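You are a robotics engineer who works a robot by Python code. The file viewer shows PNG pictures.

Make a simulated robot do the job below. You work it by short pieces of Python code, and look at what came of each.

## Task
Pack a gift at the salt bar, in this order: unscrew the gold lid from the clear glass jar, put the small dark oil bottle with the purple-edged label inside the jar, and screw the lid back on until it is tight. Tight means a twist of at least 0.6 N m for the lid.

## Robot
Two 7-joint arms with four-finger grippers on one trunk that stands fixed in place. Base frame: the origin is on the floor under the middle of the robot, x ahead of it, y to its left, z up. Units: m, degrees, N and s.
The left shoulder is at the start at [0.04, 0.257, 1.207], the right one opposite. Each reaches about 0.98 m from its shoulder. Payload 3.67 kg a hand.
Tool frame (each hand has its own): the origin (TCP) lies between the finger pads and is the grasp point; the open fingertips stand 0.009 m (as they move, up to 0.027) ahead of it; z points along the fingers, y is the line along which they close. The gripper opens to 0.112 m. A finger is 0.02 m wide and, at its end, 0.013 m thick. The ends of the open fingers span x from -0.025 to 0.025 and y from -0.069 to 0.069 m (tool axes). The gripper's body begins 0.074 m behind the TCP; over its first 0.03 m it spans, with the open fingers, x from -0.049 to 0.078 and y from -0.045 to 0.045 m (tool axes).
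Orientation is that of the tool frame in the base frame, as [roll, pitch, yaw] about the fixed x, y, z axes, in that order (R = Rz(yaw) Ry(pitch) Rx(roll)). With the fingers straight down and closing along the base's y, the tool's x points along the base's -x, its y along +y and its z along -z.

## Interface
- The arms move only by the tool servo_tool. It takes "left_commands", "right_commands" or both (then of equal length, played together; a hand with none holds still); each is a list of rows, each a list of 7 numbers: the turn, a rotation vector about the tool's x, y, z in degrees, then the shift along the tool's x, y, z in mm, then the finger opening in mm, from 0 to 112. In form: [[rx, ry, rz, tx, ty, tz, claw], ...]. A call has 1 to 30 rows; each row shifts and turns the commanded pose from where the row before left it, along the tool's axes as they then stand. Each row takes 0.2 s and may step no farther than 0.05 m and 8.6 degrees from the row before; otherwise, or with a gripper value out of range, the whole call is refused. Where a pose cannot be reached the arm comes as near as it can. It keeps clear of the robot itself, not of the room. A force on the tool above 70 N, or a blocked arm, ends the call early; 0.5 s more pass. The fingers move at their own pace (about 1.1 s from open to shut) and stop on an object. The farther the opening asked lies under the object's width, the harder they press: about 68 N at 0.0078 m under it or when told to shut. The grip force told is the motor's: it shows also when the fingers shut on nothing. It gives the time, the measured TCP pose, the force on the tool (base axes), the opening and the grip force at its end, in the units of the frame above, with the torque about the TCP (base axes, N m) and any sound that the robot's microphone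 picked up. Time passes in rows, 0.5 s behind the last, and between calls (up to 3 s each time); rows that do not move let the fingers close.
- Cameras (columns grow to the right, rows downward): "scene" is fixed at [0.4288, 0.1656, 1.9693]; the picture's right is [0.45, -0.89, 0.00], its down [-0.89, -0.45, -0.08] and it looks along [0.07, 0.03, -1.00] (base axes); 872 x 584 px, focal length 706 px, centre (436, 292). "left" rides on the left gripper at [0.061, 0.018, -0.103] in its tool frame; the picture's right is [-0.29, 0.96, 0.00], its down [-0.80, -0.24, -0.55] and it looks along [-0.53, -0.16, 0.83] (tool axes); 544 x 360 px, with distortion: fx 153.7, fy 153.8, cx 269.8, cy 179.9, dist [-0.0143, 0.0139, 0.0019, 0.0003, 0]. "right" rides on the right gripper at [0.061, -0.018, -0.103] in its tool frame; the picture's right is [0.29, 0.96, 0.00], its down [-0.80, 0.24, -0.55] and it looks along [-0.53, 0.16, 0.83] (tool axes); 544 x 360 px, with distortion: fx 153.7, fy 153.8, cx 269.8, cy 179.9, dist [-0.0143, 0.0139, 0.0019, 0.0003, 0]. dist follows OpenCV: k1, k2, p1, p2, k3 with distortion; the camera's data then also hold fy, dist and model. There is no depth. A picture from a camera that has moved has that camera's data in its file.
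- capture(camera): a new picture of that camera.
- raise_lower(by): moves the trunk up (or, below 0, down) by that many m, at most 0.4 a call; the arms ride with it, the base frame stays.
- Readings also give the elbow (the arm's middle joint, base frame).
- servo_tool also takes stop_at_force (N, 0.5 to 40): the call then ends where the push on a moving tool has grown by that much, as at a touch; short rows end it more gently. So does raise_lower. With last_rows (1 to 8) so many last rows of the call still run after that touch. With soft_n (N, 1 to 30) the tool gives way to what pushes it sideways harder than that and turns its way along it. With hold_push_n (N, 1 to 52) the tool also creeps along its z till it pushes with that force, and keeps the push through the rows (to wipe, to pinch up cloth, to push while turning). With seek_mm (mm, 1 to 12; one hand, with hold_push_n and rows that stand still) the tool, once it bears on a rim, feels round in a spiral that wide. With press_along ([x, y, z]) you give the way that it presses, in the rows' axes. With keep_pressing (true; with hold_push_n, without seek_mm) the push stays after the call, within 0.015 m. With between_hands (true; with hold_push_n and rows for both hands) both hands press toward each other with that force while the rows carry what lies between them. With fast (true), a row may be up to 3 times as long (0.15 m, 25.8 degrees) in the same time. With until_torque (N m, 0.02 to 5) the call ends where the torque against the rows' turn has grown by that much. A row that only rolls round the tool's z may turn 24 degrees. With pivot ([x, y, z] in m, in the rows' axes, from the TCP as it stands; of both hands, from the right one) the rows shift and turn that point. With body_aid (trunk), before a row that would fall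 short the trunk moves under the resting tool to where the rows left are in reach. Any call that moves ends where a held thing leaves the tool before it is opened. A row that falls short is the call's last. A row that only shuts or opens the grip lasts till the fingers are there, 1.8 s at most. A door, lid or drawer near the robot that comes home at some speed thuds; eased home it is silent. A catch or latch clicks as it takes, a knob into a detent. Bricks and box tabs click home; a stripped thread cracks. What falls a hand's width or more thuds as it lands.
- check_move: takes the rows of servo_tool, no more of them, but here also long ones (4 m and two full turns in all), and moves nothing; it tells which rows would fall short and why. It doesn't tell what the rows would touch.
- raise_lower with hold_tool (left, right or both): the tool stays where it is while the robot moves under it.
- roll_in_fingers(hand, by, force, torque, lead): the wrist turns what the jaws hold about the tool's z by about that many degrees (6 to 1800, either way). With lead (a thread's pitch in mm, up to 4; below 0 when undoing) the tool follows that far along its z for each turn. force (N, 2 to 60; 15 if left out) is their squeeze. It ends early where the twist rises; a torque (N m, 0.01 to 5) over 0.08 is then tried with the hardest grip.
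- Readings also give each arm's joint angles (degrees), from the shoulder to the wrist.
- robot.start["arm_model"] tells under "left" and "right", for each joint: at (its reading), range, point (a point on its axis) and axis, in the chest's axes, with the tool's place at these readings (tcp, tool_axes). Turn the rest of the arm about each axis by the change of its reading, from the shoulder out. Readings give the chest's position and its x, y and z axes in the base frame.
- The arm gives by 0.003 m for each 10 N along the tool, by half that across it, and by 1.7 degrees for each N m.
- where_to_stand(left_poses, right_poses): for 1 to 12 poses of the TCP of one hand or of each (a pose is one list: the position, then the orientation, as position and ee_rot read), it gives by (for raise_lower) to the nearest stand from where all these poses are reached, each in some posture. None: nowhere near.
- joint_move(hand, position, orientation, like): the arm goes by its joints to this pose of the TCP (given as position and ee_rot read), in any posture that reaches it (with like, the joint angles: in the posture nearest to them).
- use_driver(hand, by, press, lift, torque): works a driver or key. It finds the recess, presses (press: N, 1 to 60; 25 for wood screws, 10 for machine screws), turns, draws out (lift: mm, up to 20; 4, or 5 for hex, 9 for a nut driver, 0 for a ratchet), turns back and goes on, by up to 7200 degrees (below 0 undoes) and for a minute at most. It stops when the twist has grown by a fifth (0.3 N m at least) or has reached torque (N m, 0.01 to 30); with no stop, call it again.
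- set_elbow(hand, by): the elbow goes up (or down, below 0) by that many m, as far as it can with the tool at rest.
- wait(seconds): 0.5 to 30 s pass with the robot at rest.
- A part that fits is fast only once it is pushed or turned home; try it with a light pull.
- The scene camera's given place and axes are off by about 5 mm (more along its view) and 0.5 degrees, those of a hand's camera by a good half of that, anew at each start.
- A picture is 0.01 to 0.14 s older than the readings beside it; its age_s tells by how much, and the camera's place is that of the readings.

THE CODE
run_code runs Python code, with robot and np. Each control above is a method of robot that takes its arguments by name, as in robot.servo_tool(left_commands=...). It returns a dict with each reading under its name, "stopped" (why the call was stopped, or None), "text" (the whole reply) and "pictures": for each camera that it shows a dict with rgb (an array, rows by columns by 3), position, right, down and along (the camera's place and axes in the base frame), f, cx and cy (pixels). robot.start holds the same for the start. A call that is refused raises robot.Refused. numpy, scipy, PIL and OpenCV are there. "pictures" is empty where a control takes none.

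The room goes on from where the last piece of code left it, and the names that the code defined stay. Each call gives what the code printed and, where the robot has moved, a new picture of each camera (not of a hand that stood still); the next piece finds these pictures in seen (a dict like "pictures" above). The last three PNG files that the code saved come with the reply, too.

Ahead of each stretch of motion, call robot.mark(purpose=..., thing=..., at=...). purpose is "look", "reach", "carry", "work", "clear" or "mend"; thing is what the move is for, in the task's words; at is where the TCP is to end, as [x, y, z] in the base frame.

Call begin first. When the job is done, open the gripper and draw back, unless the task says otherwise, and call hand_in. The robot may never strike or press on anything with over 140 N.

Request:
begin()

```text
The code runs in /workdir/runs/start0.
time_s: 0.0
left_position: [0.3918, 0.4188, 1.2877]
left_ee_rot: [179.9, 0.0, -180.0]
left_contact_force: [0.3, -0.2, 0.3]
left_torque: [-0.06, 0.0, -0.02]
left_width: 0.1119
left_grasp_force: 0.0
left_joint angles: [12.8, 119.7, 15.6, 109.5, 128.4, -104.7, 25.4]
left_elbow: [0.0277, 0.5578, 1.3899]
right_position: [0.4258, 0.05, 1.309]
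right_ee_rot: [-179.9, 0.0, 180.0]
right_contact_force: [0.2, -0.5, -0.4]
right_torque: [0.01, -0.02, -0.01]
right_width: 0.1118
right_grasp_force: 0.1
right_joint angles: [114.2, 13.2, -70.7, 87.7, -65.4, 113.9, -96.2]
right_elbow: [0.3532, -0.3087, 1.358]
trunk travel left (down, up): [-0.328, 0.186]
chest position: [0.0047, 0.0022, 1.206]
chest axes: [[1.0, -0.0002, -0.0036], [0.0002, 1.0, -0.0019], [0.0036, 0.0019, 1.0]]
at 0 s; pictures: scene, right, left
```

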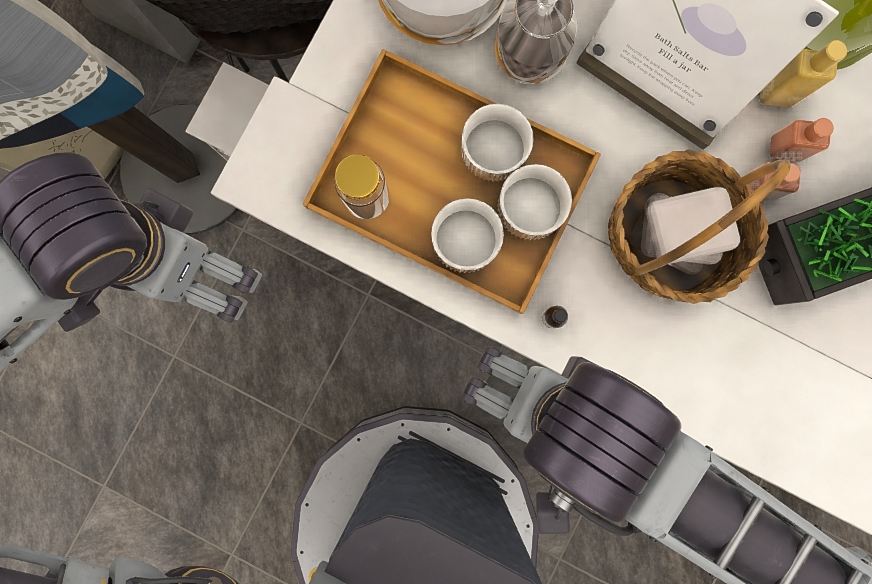

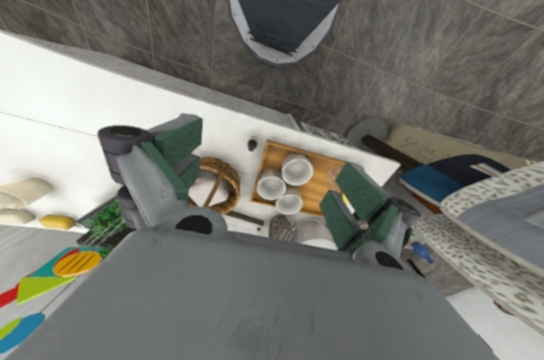

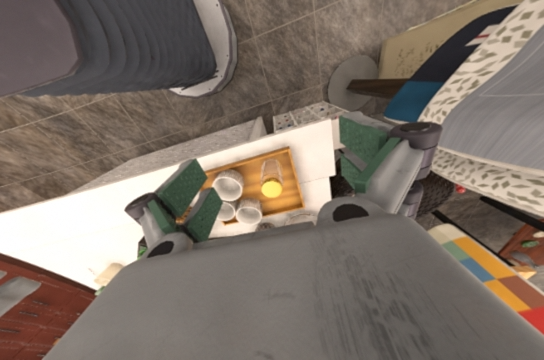

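```python
from PIL import Image
import cv2
s=robot.start
print(s.keys())
for k,p in s['pictures'].items():
    print(k,{a:(b if a!='rgb' else b.shape) for a,b in p.items()})
print(s['arm_model'])
def crop(p,box,sc,name):
    im=Image.fromarray(np.asarray(p['rgb']).astype(np.uint8)).crop(box)
    im=im.resize((im.width*sc,im.height*sc),Image.BICUBIC); im.save(name)
P0=s['pictures']
crop(P0['scene'],(300,120,440,260),6,'a.png')
crop(P0['scene'],(510,270,610,370),8,'b.png')
crop(P0['left'],(200,120,340,240),6,'c.png')
```

```text
dict_keys(['stopped', 'text', 'time_s', 'left_position', 'left_ee_rot', 'left_contact_force', 'left_torque', 'left_width', 'left_grasp_force', 'left_joint angles', 'left_elbow', 'right_position', 'right_ee_rot', 'right_contact_force', 'right_torque', 'right_width', 'right_grasp_force', 'right_joint angles', 'right_elbow', 'trunk travel left (down, up)', 'chest position', 'chest axes', 'pictures', 'arm_model'])
scene {'position': array([0.4288, 0.1656, 1.9693]), 'right': array([ 0.4539, -0.8911,  0.    ]), 'down': array([-0.8885, -0.4526, -0.0752]), 'along': array([ 0.067 ,  0.0341, -0.9972]), 'f': 705.5, 'cx': 436.0, 'cy': 292.0, 'age_s': 0.036, 'rgb': (584, 872, 3)}
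right {'position': array([0.3658, 0.0315, 1.412 ]), 'right': array([-0.2872,  0.9579, -0.0014]), 'down': array([0.7981, 0.24  , 0.5527]), 'along': array([ 0.5297,  0.1576, -0.8334]), 'f': 153.7, 'cx': 269.8, 'cy': 179.9, 'fy': 153.8, 'dist': array([-0.0143,  0.0139,  0.0019,  0.0003,  0.    ]), 'model': 'radial', 'age_s': 0.02, 'rgb': (360, 544, 3)}
left {'position': array([0.3296, 0.4354, 1.3925]), 'right': array([ 2.883e-01,  9.575e-01, -8.000e-04]), 'down': array([ 0.7972, -0.2396,  0.5541]), 'along': array([ 0.5304, -0.1604, -0.8324]), 'f': 153.7, 'cx': 269.8, 'cy': 179.9, 'fy': 153.8, 'dist': array([-0.0143,  0.0139,  0.0019,  0.0003,  0.    ]), 'model': 'radial', 'age_s': 0.028, 'rgb': (360, 544, 3)}
{'left': {'at': [12.83, 119.65, 15.59, 109.48, 128.38, -104.68, 25.41], 'range': [[-66.0, 170.0], [-23.0, 147.0], [-147.0, 147.0], [2.0, 144.0], [-164.0, 164.0], [-115.0, 115.0], [-172.0, 172.0]], 'point': [[0.0357, 0.1788, 0.0014], [0.0357, 0.2543, 0.0015], [0.0239, 0.3458, 0.0525], [0.0251, 0.5551, 0.1859], [0.1427, 0.5269, 0.2384], [0.3797, 0.414, 0.3085], [0.3801, 0.4142, 0.2535]], 'axis': [[0.0, -1.0, -0.0019], [0.9742, -0.0004, 0.2256], [0.1116, -0.8681, -0.4836], [0.4507, 0.478, -0.7539], [-0.8722, 0.4157, -0.2579], [-0.4289, -0.9033, -0.0055], [-0.0066, -0.003, 1.0]], 'slides': [False, False, False, False, False, False, False], 'tcp': [0.3811, 0.4147, 0.087], 'tool_axes': [[-1.0, -0.0002, -0.0066], [-0.0003, 1.0, 0.003], [0.0066, 0.003, -1.0]]}, 'right': {'at': [114.15, 13.23, -70.7, 87.68, -65.43, 113.87, -96.2], 'range': [[-66.0, 170.0], [-23.0, 147.0], [-147.0, 147.0], [2.0, 144.0], [-164.0, 164.0], [-115.0, 115.0], [-172.0, 172.0]], 'point': [[0.0357, -0.1834, 0.0007], [0.0357, -0.2588, 0.0006], [0.1292, -0.283, 0.0428], [0.3493, -0.3098, 0.1542], [0.3902,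 -0.2023, 0.2188], [0.4163, 0.0443, 0.3296], [0.4167, 0.0445, 0.2746]], 'axis': [[0.0, -1.0, -0.0019], [0.4124, 0.0017, -0.911], [0.8868, -0.2296, 0.401], [-0.4581, -0.3234, 0.828], [0.0962, 0.908, 0.4078], [-0.9941, 0.1079, -0.0058], [0.0061, 0.0028, -1.0]], 'slides': [False, False, False, False, False, False, False], 'tcp': [0.4177, 0.045, 0.1081], 'tool_axes': [[-1.0, 0.0, -0.0061], [0.0, 1.0, 0.0028], [0.0061, 0.0028, -1.0]]}}
at 0 s; pictures: a.png, b.png, c.png
```

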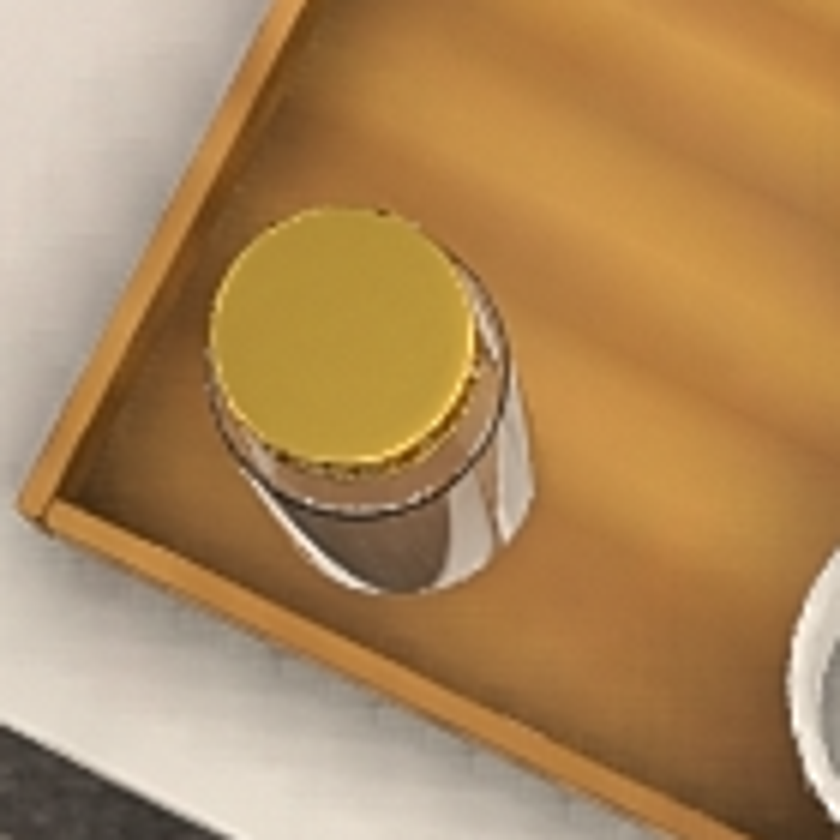

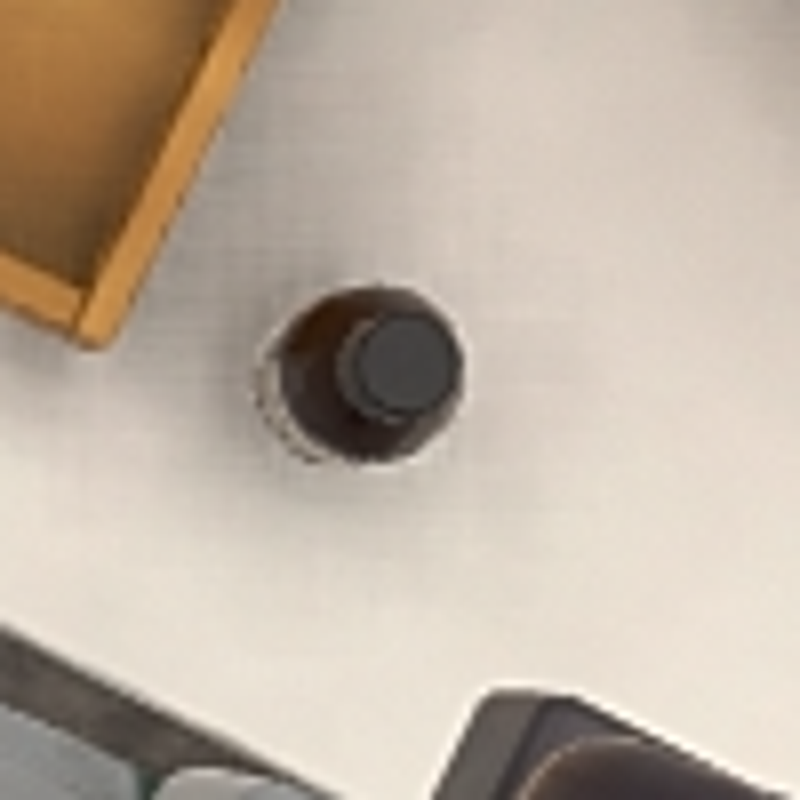

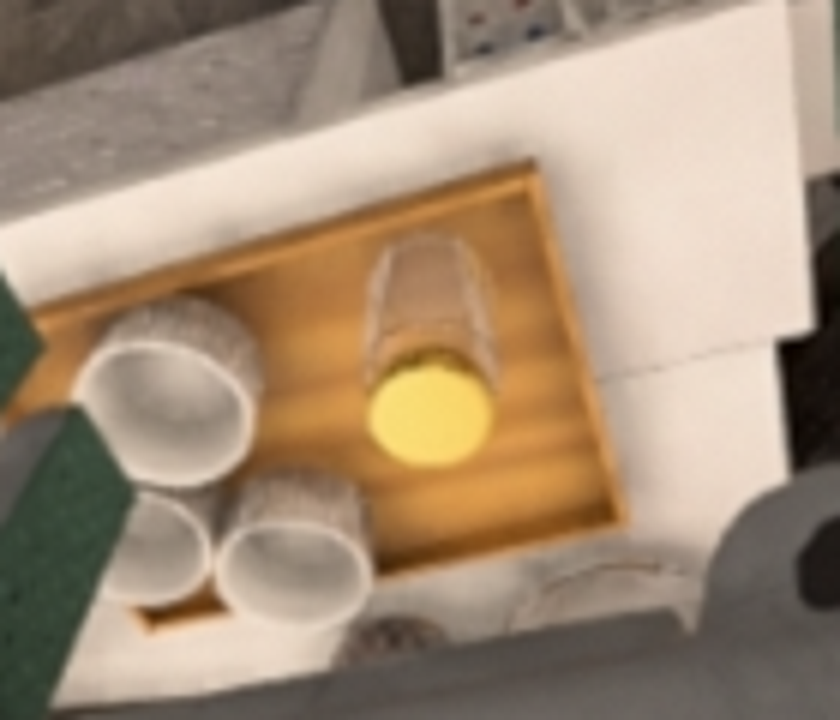

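```python
from scipy.spatial.transform import Rotation as Ro
def ray(p,u,v):
    if 'dist' in p:
        K=np.array([[p['f'],0,p['cx']],[0,p['fy'],p['cy']],[0,0,1]])
        x,y=cv2.undistortPointsIter(np.array([[[u,v]]],float),K,np.array(p['dist'],float),None,None,(3,100,1e-10))[0,0]
    else: x,y=(u-p['cx'])/p['f'],(v-p['cy'])/p['f']
    d=x*np.array(p['right'])+y*np.array(p['down'])+np.array(p['along'])
    return np.array(p['position']),d/np.linalg.norm(d)
def proj(p,X):
    X=np.atleast_2d(X)-np.array(p['position'])
    c=np.stack([X@p['right'],X@p['down'],X@p['along']],1)
    if 'dist' in p:
        K=np.array([[p['f'],0,p['cx']],[0,p['fy'],p['cy']],[0,0,1]])
        return cv2.projectPoints(c,np.zeros(3),np.zeros(3),K,np.array(p['dist'],float))[0][:,0]
    return np.stack([p['cx']+p['f']*c[:,0]/c[:,2],p['cy']+p['f']*c[:,1]/c[:,2]],1)
def tri(obs):
    A=np.zeros((3,3));b=np.zeros(3);rs=[ray(*o) for o in obs]
    for o,d in rs:
        M=np.eye(3)-np.outer(d,d);A+=M;b+=M@o
    X=np.linalg.solve(A,b)
    return X.round(4),[round(float(np.linalg.norm(np.cross(X-o,d))),4) for o,d in rs]
def onz(p,u,v,z):
    o,d=ray(p,u,v);return (o+d*(z-o[2])/d[2]).round(4)
S,L,R=P0['scene'],P0['left'],P0['right']
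print('lid',tri([(S,300+342/6-.5,120+335/6-.5),(L,200+430/6-.5,120+416/6-.5)]))
print('tray near-left',tri([(S,300+20/6,120+515/6),(L,200+535/6-.5,120+163/6-.5)]))
print('tray far-left',tri([(S,384,50),(L,200+626/6-.5,120+524/6-.5)]))
print('table corner',tri([(S,212,192),(L,200+788/6-.5,120-.5)]))
crop(R,(230,110,370,240),6,'a.png')
crop(S,(200,0,660,360),3,'b.png')
crop(L,(150,90,370,250),5,'c.png')
```

```text
lid (array([0.5821, 0.3628, 1.0433]), [0.0004, 0.0004])
tray near-left (array([0.5251, 0.4395, 0.9179]), [0.0006, 0.0006])
tray far-left (array([0.7921, 0.4403, 0.9279]), [0.0014, 0.0014])
table corner (array([0.4823, 0.58  , 0.9034]), [0.0024, 0.0024])
at 0 s; pictures: a.png, b.png, c.png
```

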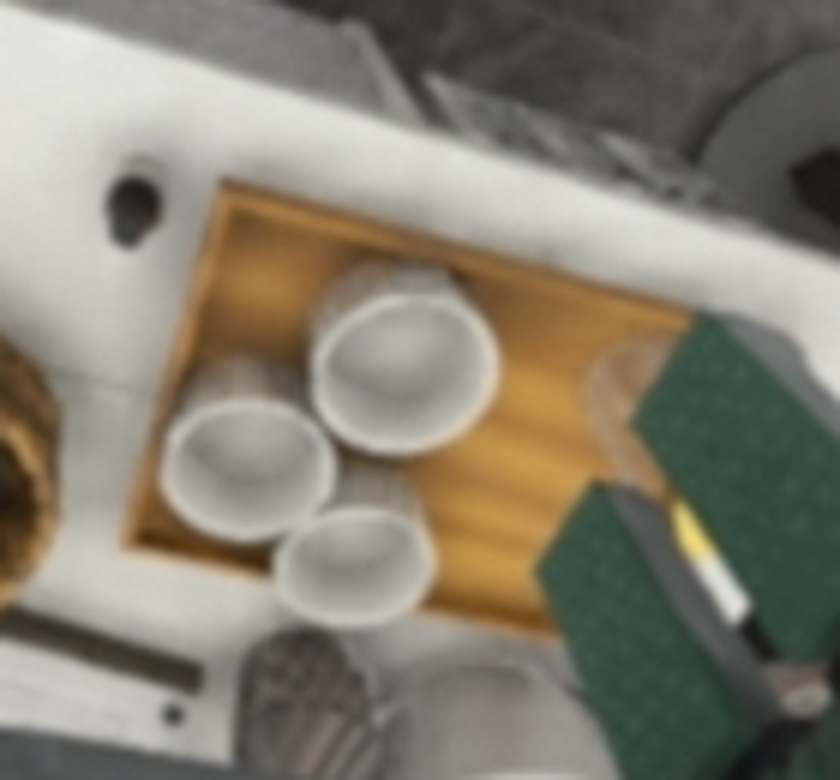

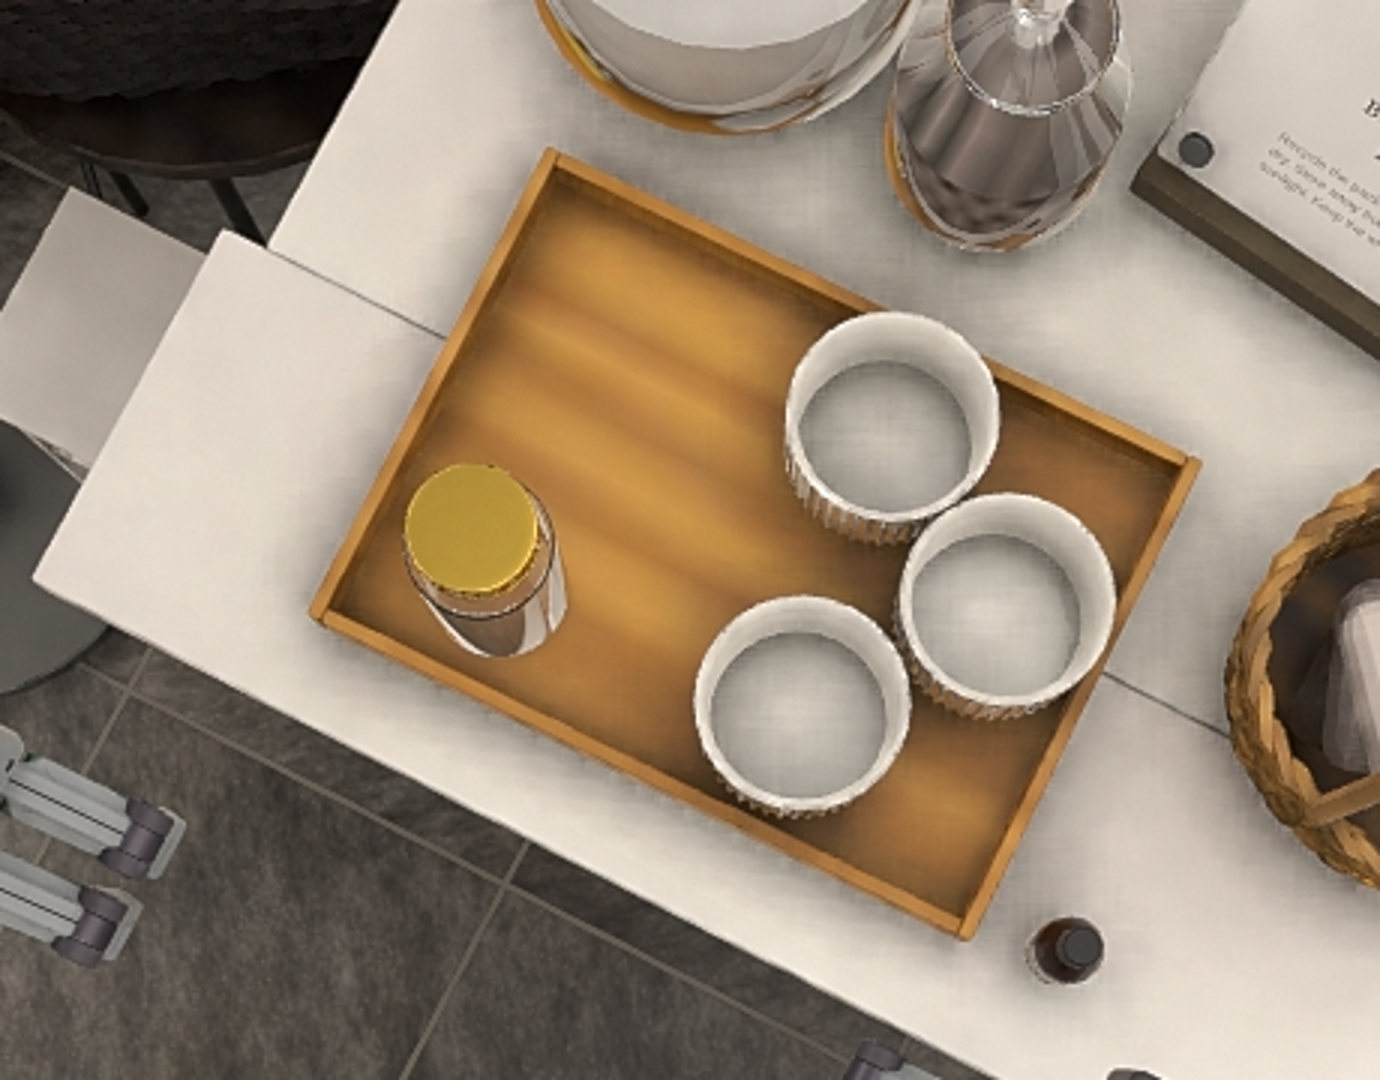

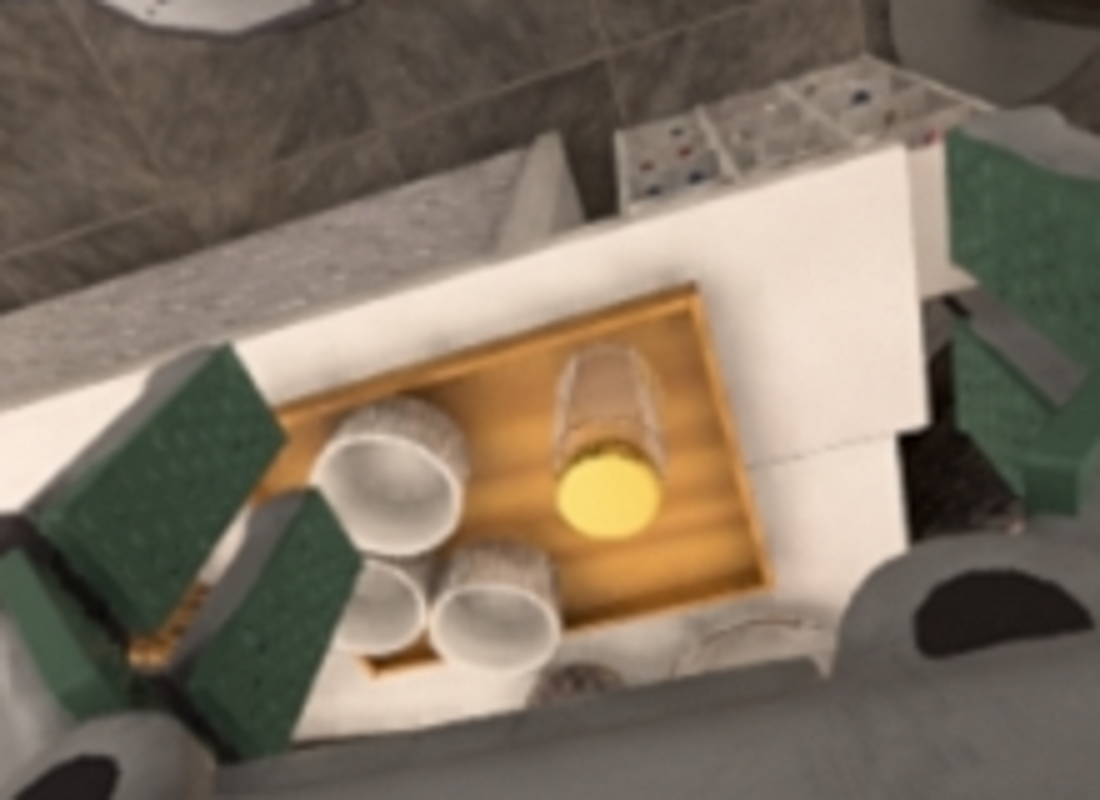

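```python
r_=lambda x,y:(R,230+x/6-.5,110+y/6-.5)
s_=lambda x,y:(S,200+x/3-.5,y/3-.5)
l_=lambda x,y:(L,150+x/5-.5,90+y/5-.5)
print('tray near-right',tri([s_(966,938),r_(222,184)]))
print('tray far-right',tri([s_(1200,460),r_(124,547),l_(370,678)]))
print('cup1',tri([s_(803,703),r_(405,372),l_(388,495)]))
print('cup2',tri([s_(1007,598),r_(248,470)]))
print('cup3',tri([s_(893,416),r_(355,566),l_(494,622)]))
print('bottle top',tri([(S,510+405/8-.5,270+362/8-.5),r_(129,229)]))
for z in (0.89,0.9,0.91):
    print(z,onz(*s_(35,578),z),onz(*s_(900,1075),z),onz(*s_(222,230),z), onz(*r_(140,0),z),onz(*r_(840,258),z),onz(*l_(0,410),z),onz(*l_(905,143),z))
print('lid diam',267/6/705.5*(1.9693-1.043)/0.997*1.02)
print('basket',onz(S,688,225,1.0),onz(S,610,225,1.0),onz(S,640,272,1.0),onz(S,785,168,1.12))
crop(S,(480,0,872,360),3,'b.png')
crop(R,(0,80,272,300),4,'a.png')
```

```text
tray near-right (array([0.5323, 0.0718, 0.9136]), [0.0025, 0.0025])
tray far-right (array([0.7972, 0.0761, 0.9285]), [0.0014, 0.0019, 0.0016])
cup1 (array([0.5941, 0.1975, 0.9599]), [0.0021, 0.0016, 0.0024])
cup2 (array([0.6831, 0.1319, 0.9615]), [0.0019, 0.0019])
cup3 (array([0.7394, 0.222 , 0.9574]), [0.0013, 0.0022, 0.0011])
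bottle top (array([0.5466, 0.0282, 0.9785]), [0.0015, 0.0015])
0.89 [0.4814 0.5836 0.89  ] [0.4556 0.0707 0.89  ] [0.6883 0.5842 0.89  ] [0.4591 0.0031 0.89  ] [0.4772 0.4442 0.89  ] [ 0.4805 -0.0886  0.89  ] [0.483  0.5858 0.89  ]
0.9 [0.4809 0.5798 0.9   ] [0.4554 0.0715 0.9   ] [0.6859 0.5803 0.9   ] [0.4573 0.0037 0.9   ] [0.4751 0.4363 0.9   ] [ 0.4775 -0.0782  0.9   ] [0.4799 0.5828 0.9   ]
0.91 [0.4804 0.5759 0.91  ] [0.4551 0.0724 0.91  ] [0.6835 0.5764 0.91  ] [0.4555 0.0042 0.91  ] [0.4729 0.4284 0.91  ] [ 0.4745 -0.0678  0.91  ] [0.4769 0.5798 0.91  ]
lid diam 0.059775011782334964
basket [ 0.7357 -0.0706  1.    ] [0.6866 0.0259 1.    ] [ 0.6464 -0.0397  1.    ] [ 0.8152 -0.1168  1.12  ]
at 0 s; pictures: b.png, a.png
```

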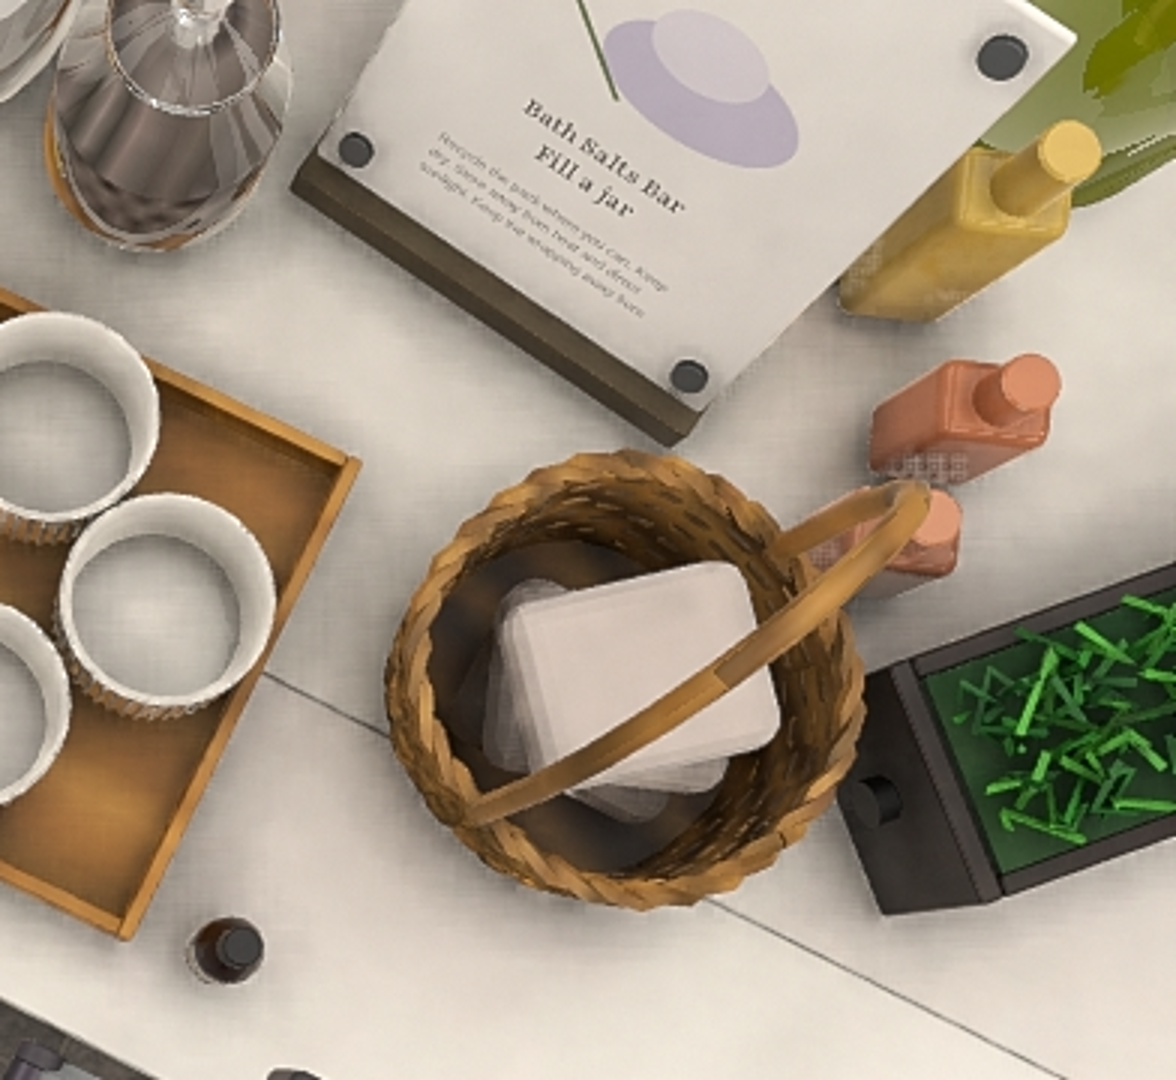

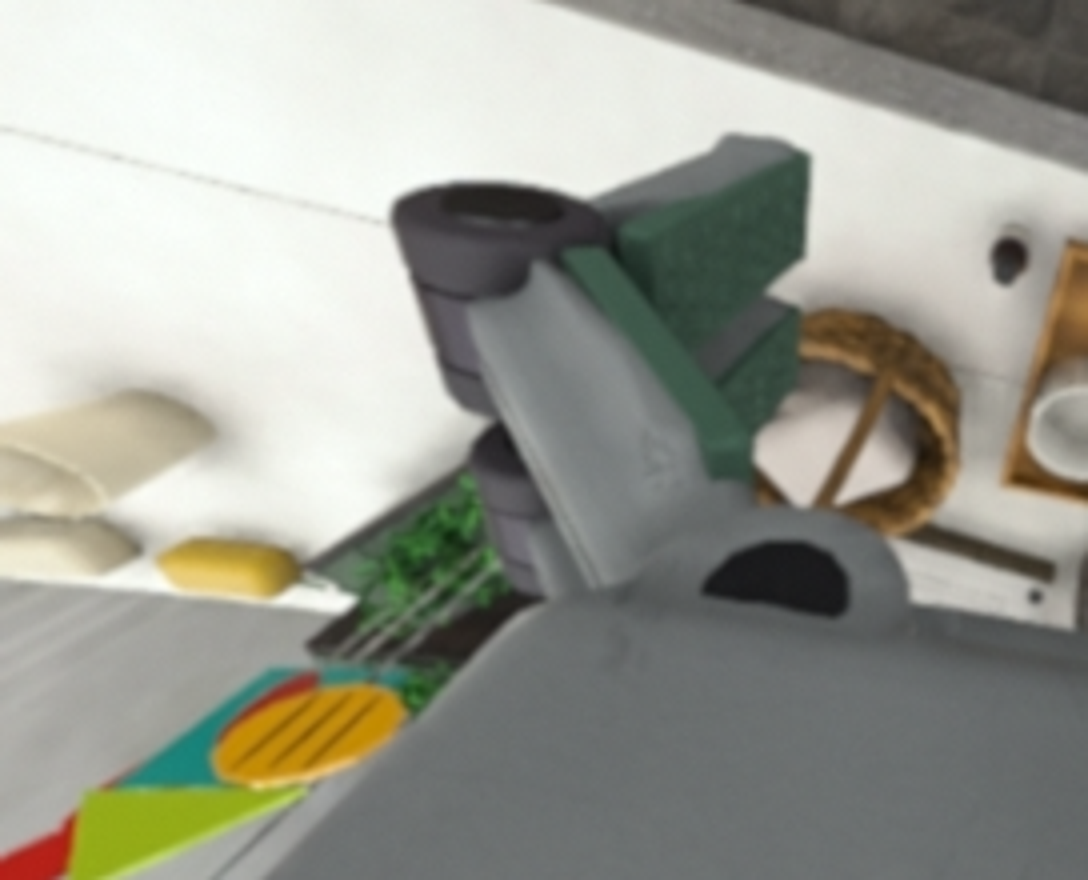

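```python
from scipy.spatial.transform import Slerp
from scipy.optimize import least_squares
AM=s['arm_model']
def fk(hand,q,st):
    m=AM[hand];T=np.eye(4);pts=[]
    for i in range(7):
        p=np.array(m['point'][i]);a=np.array(m['axis'][i]);a=a/np.linalg.norm(a)
        pts.append(T[:3,:3]@p+T[:3,3])
        Rm=Ro.from_rotvec(a*np.radians(q[i]-m['at'][i])).as_matrix()
        Ti=np.eye(4);Ti[:3,:3]=Rm;Ti[:3,3]=p-Rm@p;T=T@Ti
    tcp=T[:3,:3]@np.array(m['tcp'])+T[:3,3];Rt=T[:3,:3]@np.array(m['tool_axes']).T
    C=np.array(st['chest axes']).T;c=np.array(st['chest position'])
    return C@tcp+c,C@Rt,np.array([C@p+c for p in pts])
def ik(hand,p,Rm,q0,st):
    rg=np.array(AM[hand]['range'])
    def f(q):
        a,b,_=fk(hand,q,st)
        return np.r_[(a-p)*1000,np.degrees(Ro.from_matrix(b@Rm.T).as_rotvec())*3,(q-q0)*0.02]
    r=least_squares(f,np.clip(q0,rg[:,0]+.1,rg[:,1]-.1),bounds=(rg[:,0],rg[:,1]))
    return r.x,np.linalg.norm(r.fun[:6])
def pose(st,h): return np.array(st[h+'_position'],float),Ro.from_euler('xyz',st[h+'_ee_rot'],degrees=True)
def Rdown(yaw): # fingers down; yaw 0 = start orientation, + = CCW from above
    return Ro.from_euler('z',yaw,degrees=True)*Ro.from_matrix(np.diag([-1.,1,-1]))
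def Rside(a): # fingers level, heading a, camera up
    z=np.array([np.cos(np.radians(a)),np.sin(np.radians(a)),0]);x=np.array([0,0,1.])
    return Ro.from_matrix(np.stack([x,np.cross(z,x),z],1))
def torows(p0,R0,path):
    rows=[];p,Rr=np.array(p0,float),R0
    for q,Q,w in path:
        rows.append([*map(float,np.degrees((Rr.inv()*Q).as_rotvec())),*map(float,Rr.inv().apply(q-p)*1000),float(w)]);p,Rr=np.array(q,float),Q
    return rows
def ease(n,ramp=0.25):
    t=(np.arange(n)+.5)/n;v=np.minimum(1,np.minimum(t,1-t)/ramp);v=np.sin(v*np.pi/2);return np.cumsum(v)/v.sum()
def bez(P,u):
    P=[np.array(p,float) for p in P]
    def at(t):
        Q=P
        while len(Q)>1:Q=[a*(1-t)+b*t for a,b in zip(Q[:-1],Q[1:])]
        return Q[0]
    ts=np.linspace(0,1,400);X=np.array([at(t) for t in ts]);l=np.r_[0,np.cumsum(np.linalg.norm(np.diff(X,axis=0),axis=1))]
    if l[-1]<1e-9:return np.array([P[0]]*len(u))
    return np.stack([np.interp(np.array(u)*l[-1],l,X[:,i]) for i in range(3)],1)
def slerp(A,B,u): return [A*Ro.from_rotvec((A.inv()*B).as_rotvec()*t) for t in u]
def lim(rows): r=np.array(rows);return len(r),np.linalg.norm(r[:,:3],axis=1).max().round(1),np.linalg.norm(r[:,3:6],axis=1).max().round(1)
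def sim(hand,path,st,every=4,q=None):
    q=np.array(st[hand+'_joint angles'],float) if q is None else q
    for i,(p,Q,w) in enumerate(path):
        q,e=ik(hand,p,Q.as_matrix(),q,st)
        if i%every==0 or i==len(path)-1:
            pts=fk(hand,q,st)[2];print(i,np.round(p,3),q.round(0),round(e,1),'elbow',pts[3].round(2),'wrist',pts[5].round(2))
    return q
J=np.array([0.582,0.363])
pr,Rr=pose(s,'right');pl,Rl=pose(s,'left')
for a in (30,40):
    d=np.array([np.cos(np.radians(a)),np.sin(np.radians(a)),0]);g=np.r_[J,0.985]
    u=ease(24)
    pre=g-0.085*d
    path=list(zip(bez([pr,[0.44,0.2,1.2],pre-0.1*d+[0,0,0.02],pre],u),slerp(Rr,Rside(a),np.minimum(1,u*1.1)),[112]*24))
    rows=torows(pr,Rr,path);print(lim(rows));sim('right',path,s)
    print(robot.check_move(right_commands=rows)['text'])
u=ease(24)
path=list(zip(bez([pl,[0.56,0.37,1.25],[*J,1.12]],u),[Rdown(-150*t) for t in u],[90]*24))
rows=torows(pl,Rl,path);print(lim(rows));sim('left',path,s)
c=robot.check_move(left_commands=rows);print(c)
```

```text
(24, np.float64(8.9), np.float64(22.7))
0 [0.426 0.052 1.307] [114.  13. -71.  87. -66. 113. -96.] 0.0 elbow [ 0.36 -0.31  1.36] wrist [0.43 0.05 1.53]
4 [0.43  0.099 1.268] [107.  17. -70.  94. -67.  95. -77.] 0.0 elbow [ 0.37 -0.33  1.32] wrist [0.44 0.03 1.48]
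8 [0.433 0.16  1.201] [ 95.  24. -73. 110. -83.  64. -47.] 0.0 elbow [ 0.37 -0.37  1.25] wrist [0.41 0.01 1.36]
12 [0.438 0.213 1.128] [  76.   22.  -76.  121. -133.   48.    2.] 0.0 elbow [ 0.37 -0.36  1.13] wrist [0.36 0.03 1.22]
16 [0.452 0.262 1.053] [ -11.  -23.  -42.  114. -164.   41.  -55.] 24.7 elbow [ 0.01 -0.1   0.89] wrist [0.32 0.08 1.06]
20 [0.489 0.307 0.994] [  -9.  -23.  -43.   94. -164.    5.  -40.] 44.2 elbow [ 0.02 -0.1   0.89] wrist [0.32 0.15 0.95]
23 [0.508 0.32  0.985] [  -3.  -23.  -42.   89. -164.    4.  -36.] 46.4 elbow [ 0.05 -0.1   0.89] wrist [0.34 0.16 0.94]
every row is in reach
(24, np.float64(8.5), np.float64(22.3))
0 [0.426 0.052 1.307] [114.  13. -71.  87. -66. 113. -96.] 0.0 elbow [ 0.36 -0.31  1.36] wrist [0.43 0.05 1.53]
4 [0.43  0.098 1.268] [106.  16. -70.  93. -66.  96. -79.] 0.0 elbow [ 0.37 -0.33  1.32] wrist [0.44 0.03 1.48]
8 [0.437 0.155 1.201] [ 94.  23. -72. 107. -78.  66. -53.] 0.0 elbow [ 0.37 -0.37  1.24] wrist [0.43 0.01 1.37]
12 [0.446 0.204 1.127] [  78.   25.  -76.  118. -118.   42.  -11.] 0.0 elbow [ 0.37 -0.38  1.14] wrist [0.39 0.01 1.23]
16 [0.463 0.248 1.051] [  -4.  -21.  -40.  115. -164.   51.  -48.] 2.3 elbow [ 0.04 -0.11  0.89] wrist [0.34 0.06 1.08]
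20 [0.499 0.293 0.993] [  -7.  -23.  -41.   97. -164.   16.  -37.] 18.7 elbow [ 0.03 -0.1   0.89] wrist [0.34 0.13 0.98]
23 [0.517 0.308 0.985] [  -2.  -23.  -41.   92. -164.   14.  -34.] 20.3 elbow [ 0.06 -0.1   0.89] wrist [0.36 0.15 0.97]
every row is in reach
(24, np.float64(7.6), np.float64(14.1))
0 [0.394 0.418 1.287] [  11.  120.   16.  109.  128. -104.   24.] 0.0 elbow [0.04 0.56 1.39] wrist [0.39 0.42 1.51]
4 [0.429 0.408 1.278] [   1.  122.   22.  105.  127. -101.    3.] 0.0 elbow [0.07 0.55 1.4 ] wrist [0.43 0.41 1.5 ]
8 [0.479 0.393 1.257] [-12. 125.  30. 100. 126. -97. -27.] 0.0 elbow [0.11 0.54 1.41] wrist [0.48 0.39 1.48]
12 [0.524 0.38  1.226] [-23. 127.  36.  95. 124. -93. -57.] 0.0 elbow [0.15 0.53 1.41] wrist [0.52 0.38 1.45]
16 [0.559 0.37  1.183] [-32. 129.  40.  93. 122. -89. -87.] 0.0 elbow [0.19 0.52 1.39] wrist [0.56 0.37 1.4 ]
20 [0.579 0.364 1.135] [ -40.  129.   42.   92.  119.  -85. -115.] 0.0 elbow [0.21 0.52 1.37] wrist [0.58 0.36 1.36]
23 [0.582 0.363 1.12 ] [ -41.  128.   43.   92.  118.  -84. -123.] 0.0 elbow [0.21 0.52 1.37] wrist [0.58 0.36 1.34]
{'stopped': None, 'text': 'every row is in reach', 'every row is in reach': '', 'pictures': {}}
at 0 s; pictures: scene
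```

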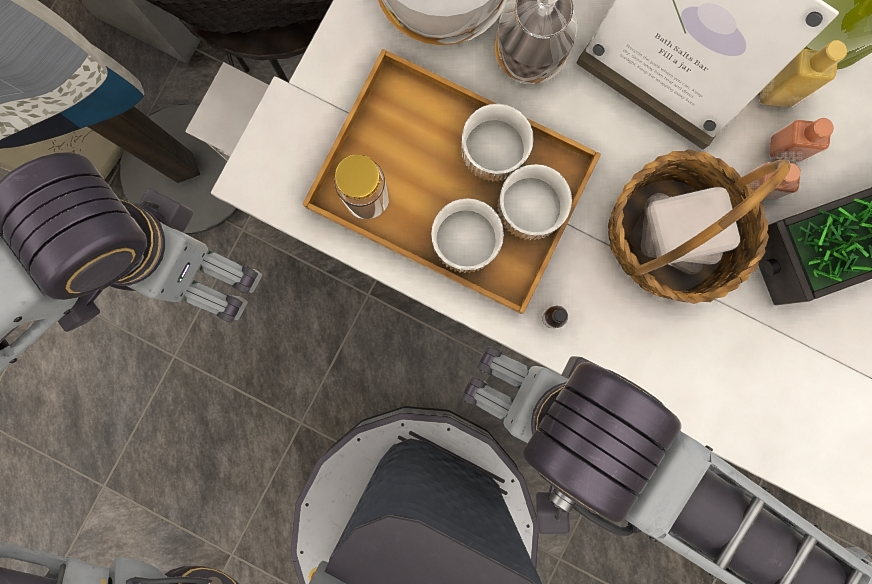

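```python
def ik_e(hand,p,Rm,q0,st,ez):
    def f(q):
        a,b,pts=fk(hand,q,st)
        return np.r_[(a-p)*1000,np.degrees(Ro.from_matrix(b@Rm.T).as_rotvec())*3,(pts[3][2]-ez)*300,(q-q0)*0.002]
    r=least_squares(f,q0);return r.x,np.linalg.norm(r.fun[:6])
for a in (25,35,45):
    for ez in (1.2,1.12,1.05,1.0,0.95):
        for q0 in ([60,10,-70,80,-140,40,0],[60,10,-70,80,40,-40,-170]):
            q,e=ik_e('right',np.r_[J,0.985],Rside(a).as_matrix(),np.array(q0,float),s,ez)
            print(a,ez,q.round(0),round(e,1),fk('right',q,s)[2][3].round(2))
```

```text
25 1.2 [  93.  -29. -128.   66. -176.   68.  127.] 0.0 [ 0.34 -0.07  1.2 ]
25 1.2 [  93.  -29. -128.   66.    4.  -68.  -53.] 0.0 [ 0.34 -0.07  1.2 ]
25 1.12 [  76.  -20. -110.   66. -195.   66.  111.] 0.0 [ 0.35 -0.11  1.12]
25 1.12 [  76.  -20. -110.   66.  -15.  -66.  -69.] 0.0 [ 0.35 -0.11  1.12]
25 1.05 [  62.  -17.  -95.   66. -210.   62.   98.] 0.0 [ 0.33 -0.12  1.05]
25 1.05 [ 62. -17. -95.  66. -30. -62. -82.] 0.0 [ 0.33 -0.12  1.05]
25 1.0 [  50.  -17.  -83.   66. -222.   56.   89.] 0.0 [ 0.29 -0.12  1.  ]
25 1.0 [ 50. -17. -82.  66. -42. -56. -91.] 0.0 [ 0.29 -0.12  1.  ]
25 0.95 [  33.  -22.  -64.   66. -239.   44.   76.] 0.0 [ 0.22 -0.1   0.95]
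25 0.95 [  33.  -22.  -64.   66.  -59.  -44. -104.] 0.0 [ 0.22 -0.1   0.95]
35 1.2 [  92.  -22. -126.   71. -187.   60.  130.] 0.0 [ 0.36 -0.1   1.2 ]
35 1.2 [  92.  -22. -126.   71.   -7.  -60.  -50.] 0.0 [ 0.36 -0.1   1.2 ]
35 1.12 [  77.  -14. -109.   71. -201.   56.  113.] 0.0 [ 0.36 -0.14  1.12]
35 1.12 [  77.  -14. -109.   71.  -21.  -56.  -67.] 0.0 [ 0.36 -0.14  1.12]
35 1.05 [  63.  -12.  -95.   71. -212.   51.  100.] 0.0 [ 0.34 -0.15  1.05]
35 1.05 [ 63. -12. -95.  71. -32. -51. -81.] 0.0 [ 0.34 -0.15  1.05]
35 1.0 [  51.  -12.  -83.   71. -220.   45.   89.] 0.0 [ 0.31 -0.15  1.  ]
35 1.0 [ 51. -12. -83.  71. -40. -45. -91.] 0.0 [ 0.31 -0.15  1.  ]
35 0.95 [  37.  -16.  -67.   71. -229.   36.   74.] 0.0 [ 0.25 -0.13  0.95]
35 0.95 [  37.  -16.  -67.   71.  -49.  -36. -106.] 0.0 [ 0.25 -0.13  0.95]
45 1.2 [  92.  -17. -126.   73. -199.   51.  136.] 0.0 [ 0.37 -0.13  1.2 ]
45 1.2 [  92.  -17. -126.   73.  -19.  -51.  -44.] 0.0 [ 0.37 -0.13  1.2 ]
45 1.12 [  77.  -10. -109.   73. -208.   45.  118.] 0.0 [ 0.37 -0.17  1.12]
45 1.12 [  77.  -10. -109.   73.  -28.  -45.  -62.] 0.0 [ 0.37 -0.17  1.12]
45 1.05 [  63.   -7.  -94.   73. -215.   38.  102.] 0.0 [ 0.35 -0.18  1.05]
45 1.05 [ 63.  -7. -94.  73. -35. -38. -78.] 0.0 [ 0.35 -0.18  1.05]
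45 1.0 [  52.   -8.  -81.   73. -218.   33.   89.] 0.0 [ 0.32 -0.18  1.  ]
45 1.0 [ 52.  -8. -81.  73. -38. -33. -92.] 0.0 [ 0.32 -0.18  1.  ]
45 0.95 [  38.  -12.  -66.   73. -219.   25.   68.] 0.0 [ 0.26 -0.16  0.95]
45 0.95 [  38.  -12.  -66.   73.  -39.  -25. -112.] 0.0 [ 0.26 -0.16  0.95]
at 0 s; pictures: none, as the robot has not moved
```

```python
A=35;d=np.array([np.cos(np.radians(A)),np.sin(np.radians(A)),0]);RS=Rside(A)
pre=np.r_[J,0.995]-0.11*d
qpre,e=ik_e('right',pre,RS.as_matrix(),np.array([63,-12,-95,71,-32,-51,-81.]),s,1.06);print(qpre.round(0),e)
q0=np.array(s['right_joint angles'])
for t in np.linspace(0,1,11):
    a,b,pts=fk('right',q0+(qpre-q0)*t,s);print(round(t,1),a.round(3),b[:,2].round(2),pts[3].round(2),pts[5].round(2))
print(RS.as_euler('xyz',degrees=True))
```

```text
[  66.   -1. -101.   96.  -28.  -67.  -82.] 3.741088344983034e-05
0.0 [0.422 0.047 1.313] [ 0.  0. -1.] [ 0.35 -0.31  1.36] [0.42 0.05 1.53]
0.1 [0.417 0.124 1.264] [-0.12  0.25 -0.96] [ 0.37 -0.3   1.33] [0.44 0.07 1.48]
0.2 [0.407 0.194 1.231] [-0.23  0.49 -0.84] [ 0.38 -0.29  1.3 ] [0.46 0.09 1.42]
0.3 [0.399 0.256 1.21 ] [-0.3   0.69 -0.66] [ 0.39 -0.28  1.27] [0.46 0.1  1.36]
0.4 [0.398 0.307 1.198] [-0.29  0.85 -0.45] [ 0.39 -0.27  1.24] [0.46 0.12 1.3 ]
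0.5 [0.408 0.344 1.188] [-0.21  0.95 -0.23] [ 0.39 -0.26  1.21] [0.45 0.13 1.24]
0.6 [0.428 0.366 1.171] [-0.04  1.   -0.05] [ 0.39 -0.25  1.18] [0.44 0.14 1.18]
0.7 [0.453 0.372 1.145] [0.17 0.98 0.07] [ 0.39 -0.24  1.15] [0.41 0.15 1.13]
0.8 [0.476 0.363 1.105] [0.41 0.9  0.12] [ 0.38 -0.24  1.12] [0.39 0.16 1.08]
0.9 [0.492 0.338 1.053] [0.64 0.77 0.09] [ 0.37 -0.23  1.09] [0.35 0.17 1.03]
1.0 [0.492 0.3   0.995] [0.82 0.57 0.  ] [ 0.36 -0.22  1.06] [0.31 0.17 1.  ]
[-145.  -90.    0.]
at 0 s; pictures: none, as the robot has not moved
```

```python
import warnings;warnings.filterwarnings('ignore')
def show(st):
    print('stopped:',st.get('stopped'));print(st['text'])
n=23;u=ease(n,0.2)
path=list(zip(bez([pl,[0.55,0.375,1.28],[*J,1.205]],u),[Rdown(-150*t) for t in u],112+(86-112)*u))
rows=torows(pl,Rl,path);print(lim(rows))
robot.mark(purpose='reach',thing='gold lid',at=[*J,1.205])
st=robot.servo_tool(left_commands=rows);show(st)
P1={c:robot.capture(camera=c)['pictures'][c] for c in ('left','scene')}
Image.fromarray(P1['scene']['rgb']).save('a.png')
```

```text
(23, np.float64(7.6), np.float64(11.4))
stopped: None
time_s: 5.6
left_position: [0.5788, 0.3628, 1.2068]
left_ee_rot: [-180.0, 0.4, 30.1]
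left_contact_force: [-0.3, 0.3, 0.2]
left_torque: [-0.01, 0.01, -0.02]
left_width: 0.086
left_grasp_force: 0.1
left_joint angles: [-36.6, 130.3, 46.9, 87.4, 121.2, -93.7, -123.9]
left_elbow: [0.2029, 0.5088, 1.3936]
right_position: [0.4257, 0.0499, 1.3093]
right_ee_rot: [-179.9, 0.0, 180.0]
right_contact_force: [-0.1, 1.3, -0.3]
right_torque: [0.03, 0.01, 0.01]
right_width: 0.1118
right_grasp_force: 0.1
right_joint angles: [114.2, 13.2, -70.6, 87.7, -65.3, 114.0, -96.0]
right_elbow: [0.3532, -0.3087, 1.358]
left joints allow a turn about the tool's z of: [50.0, -300.0]
trunk travel left (down, up): [-0.328, 0.186]
chest position: [0.0052, 0.0019, 1.2058]
chest axes: [[1.0, 0.0, -0.0046], [0.0, 1.0, -0.0016], [0.0046, 0.0016, 1.0]]
at 6 s; pictures: scene, left, a.png
```

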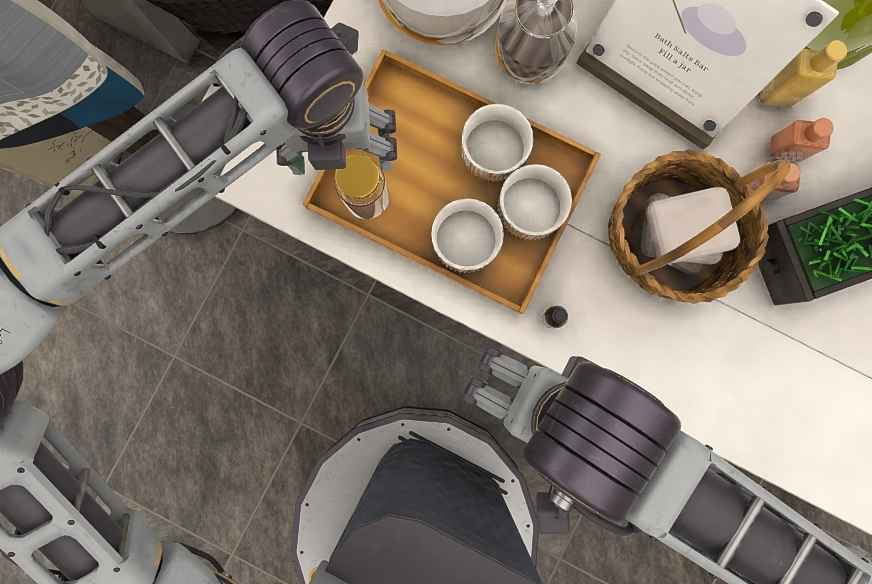

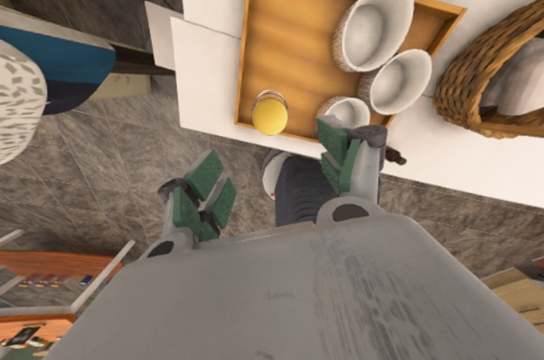

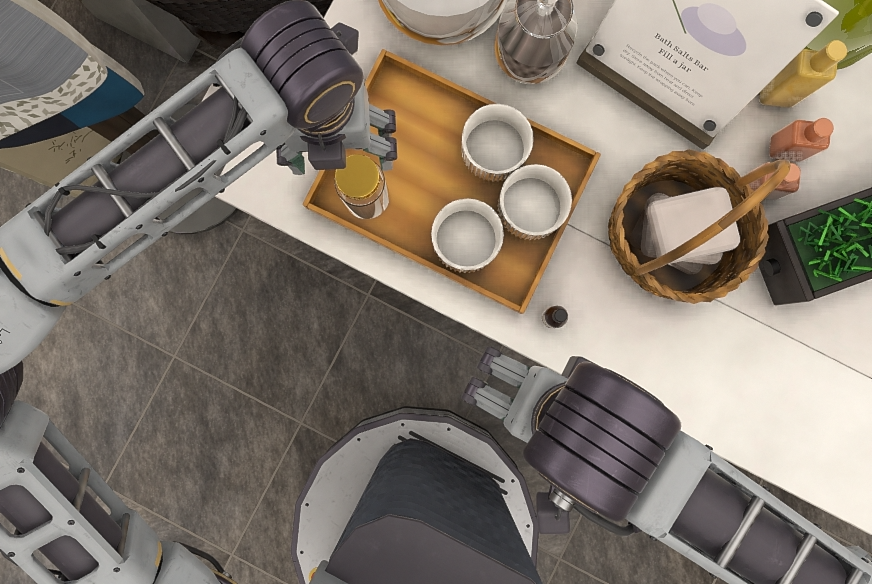

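```python
S1,L1=P1['scene'],P1['left']
def overlay(p,box,sc,name,curves=(),pts=()):
    im=Image.fromarray(np.asarray(p['rgb']).astype(np.uint8)).crop(box)
    im=np.array(im.resize((im.width*sc,im.height*sc),Image.BICUBIC))
    f=lambda X:((proj(p,X)-box[:2]+.5)*sc)
    for c in curves:
        for q in f(c): cv2.circle(im,tuple(np.round(q).astype(int).tolist()),1,(255,0,0),-1)
    for X,t in pts:
        q=tuple(np.round(f(X)[0]).astype(int).tolist());cv2.circle(im,q,3,(0,255,255),-1);cv2.putText(im,t,q,0,0.45,(255,0,0),1)
    Image.fromarray(im).save(name)
def circ(c,r,n=60,Rm=None):
    t=np.linspace(0,2*np.pi,n,endpoint=False);X=np.stack([r*np.cos(t),r*np.sin(t),0*t],1)
    return np.array(c)+(X if Rm is None else Rm.apply(X))
p1,R1=pose(st,'left')
tp=[(-0.049,0,-0.074),(-0.049,0,-0.104),(-0.08,0,-0.13),(-0.08,0,-0.16),(0.061,0.018,-0.103),(0,0,0)]
overlay(S1,(230,0,420,200),5,'a.png',pts=[(p1+R1.apply(t),str(t)) for t in tp])
overlay(S,(30,160,280,350),4,'b.png',pts=[(pl+Rl.apply(t),str(t)) for t in tp])
overlay(L1,(220,60,420,180),6,'c.png',curves=[circ([*J,1.043],0.029)])
```

```text
at 6 s; pictures: a.png, b.png, c.png
```

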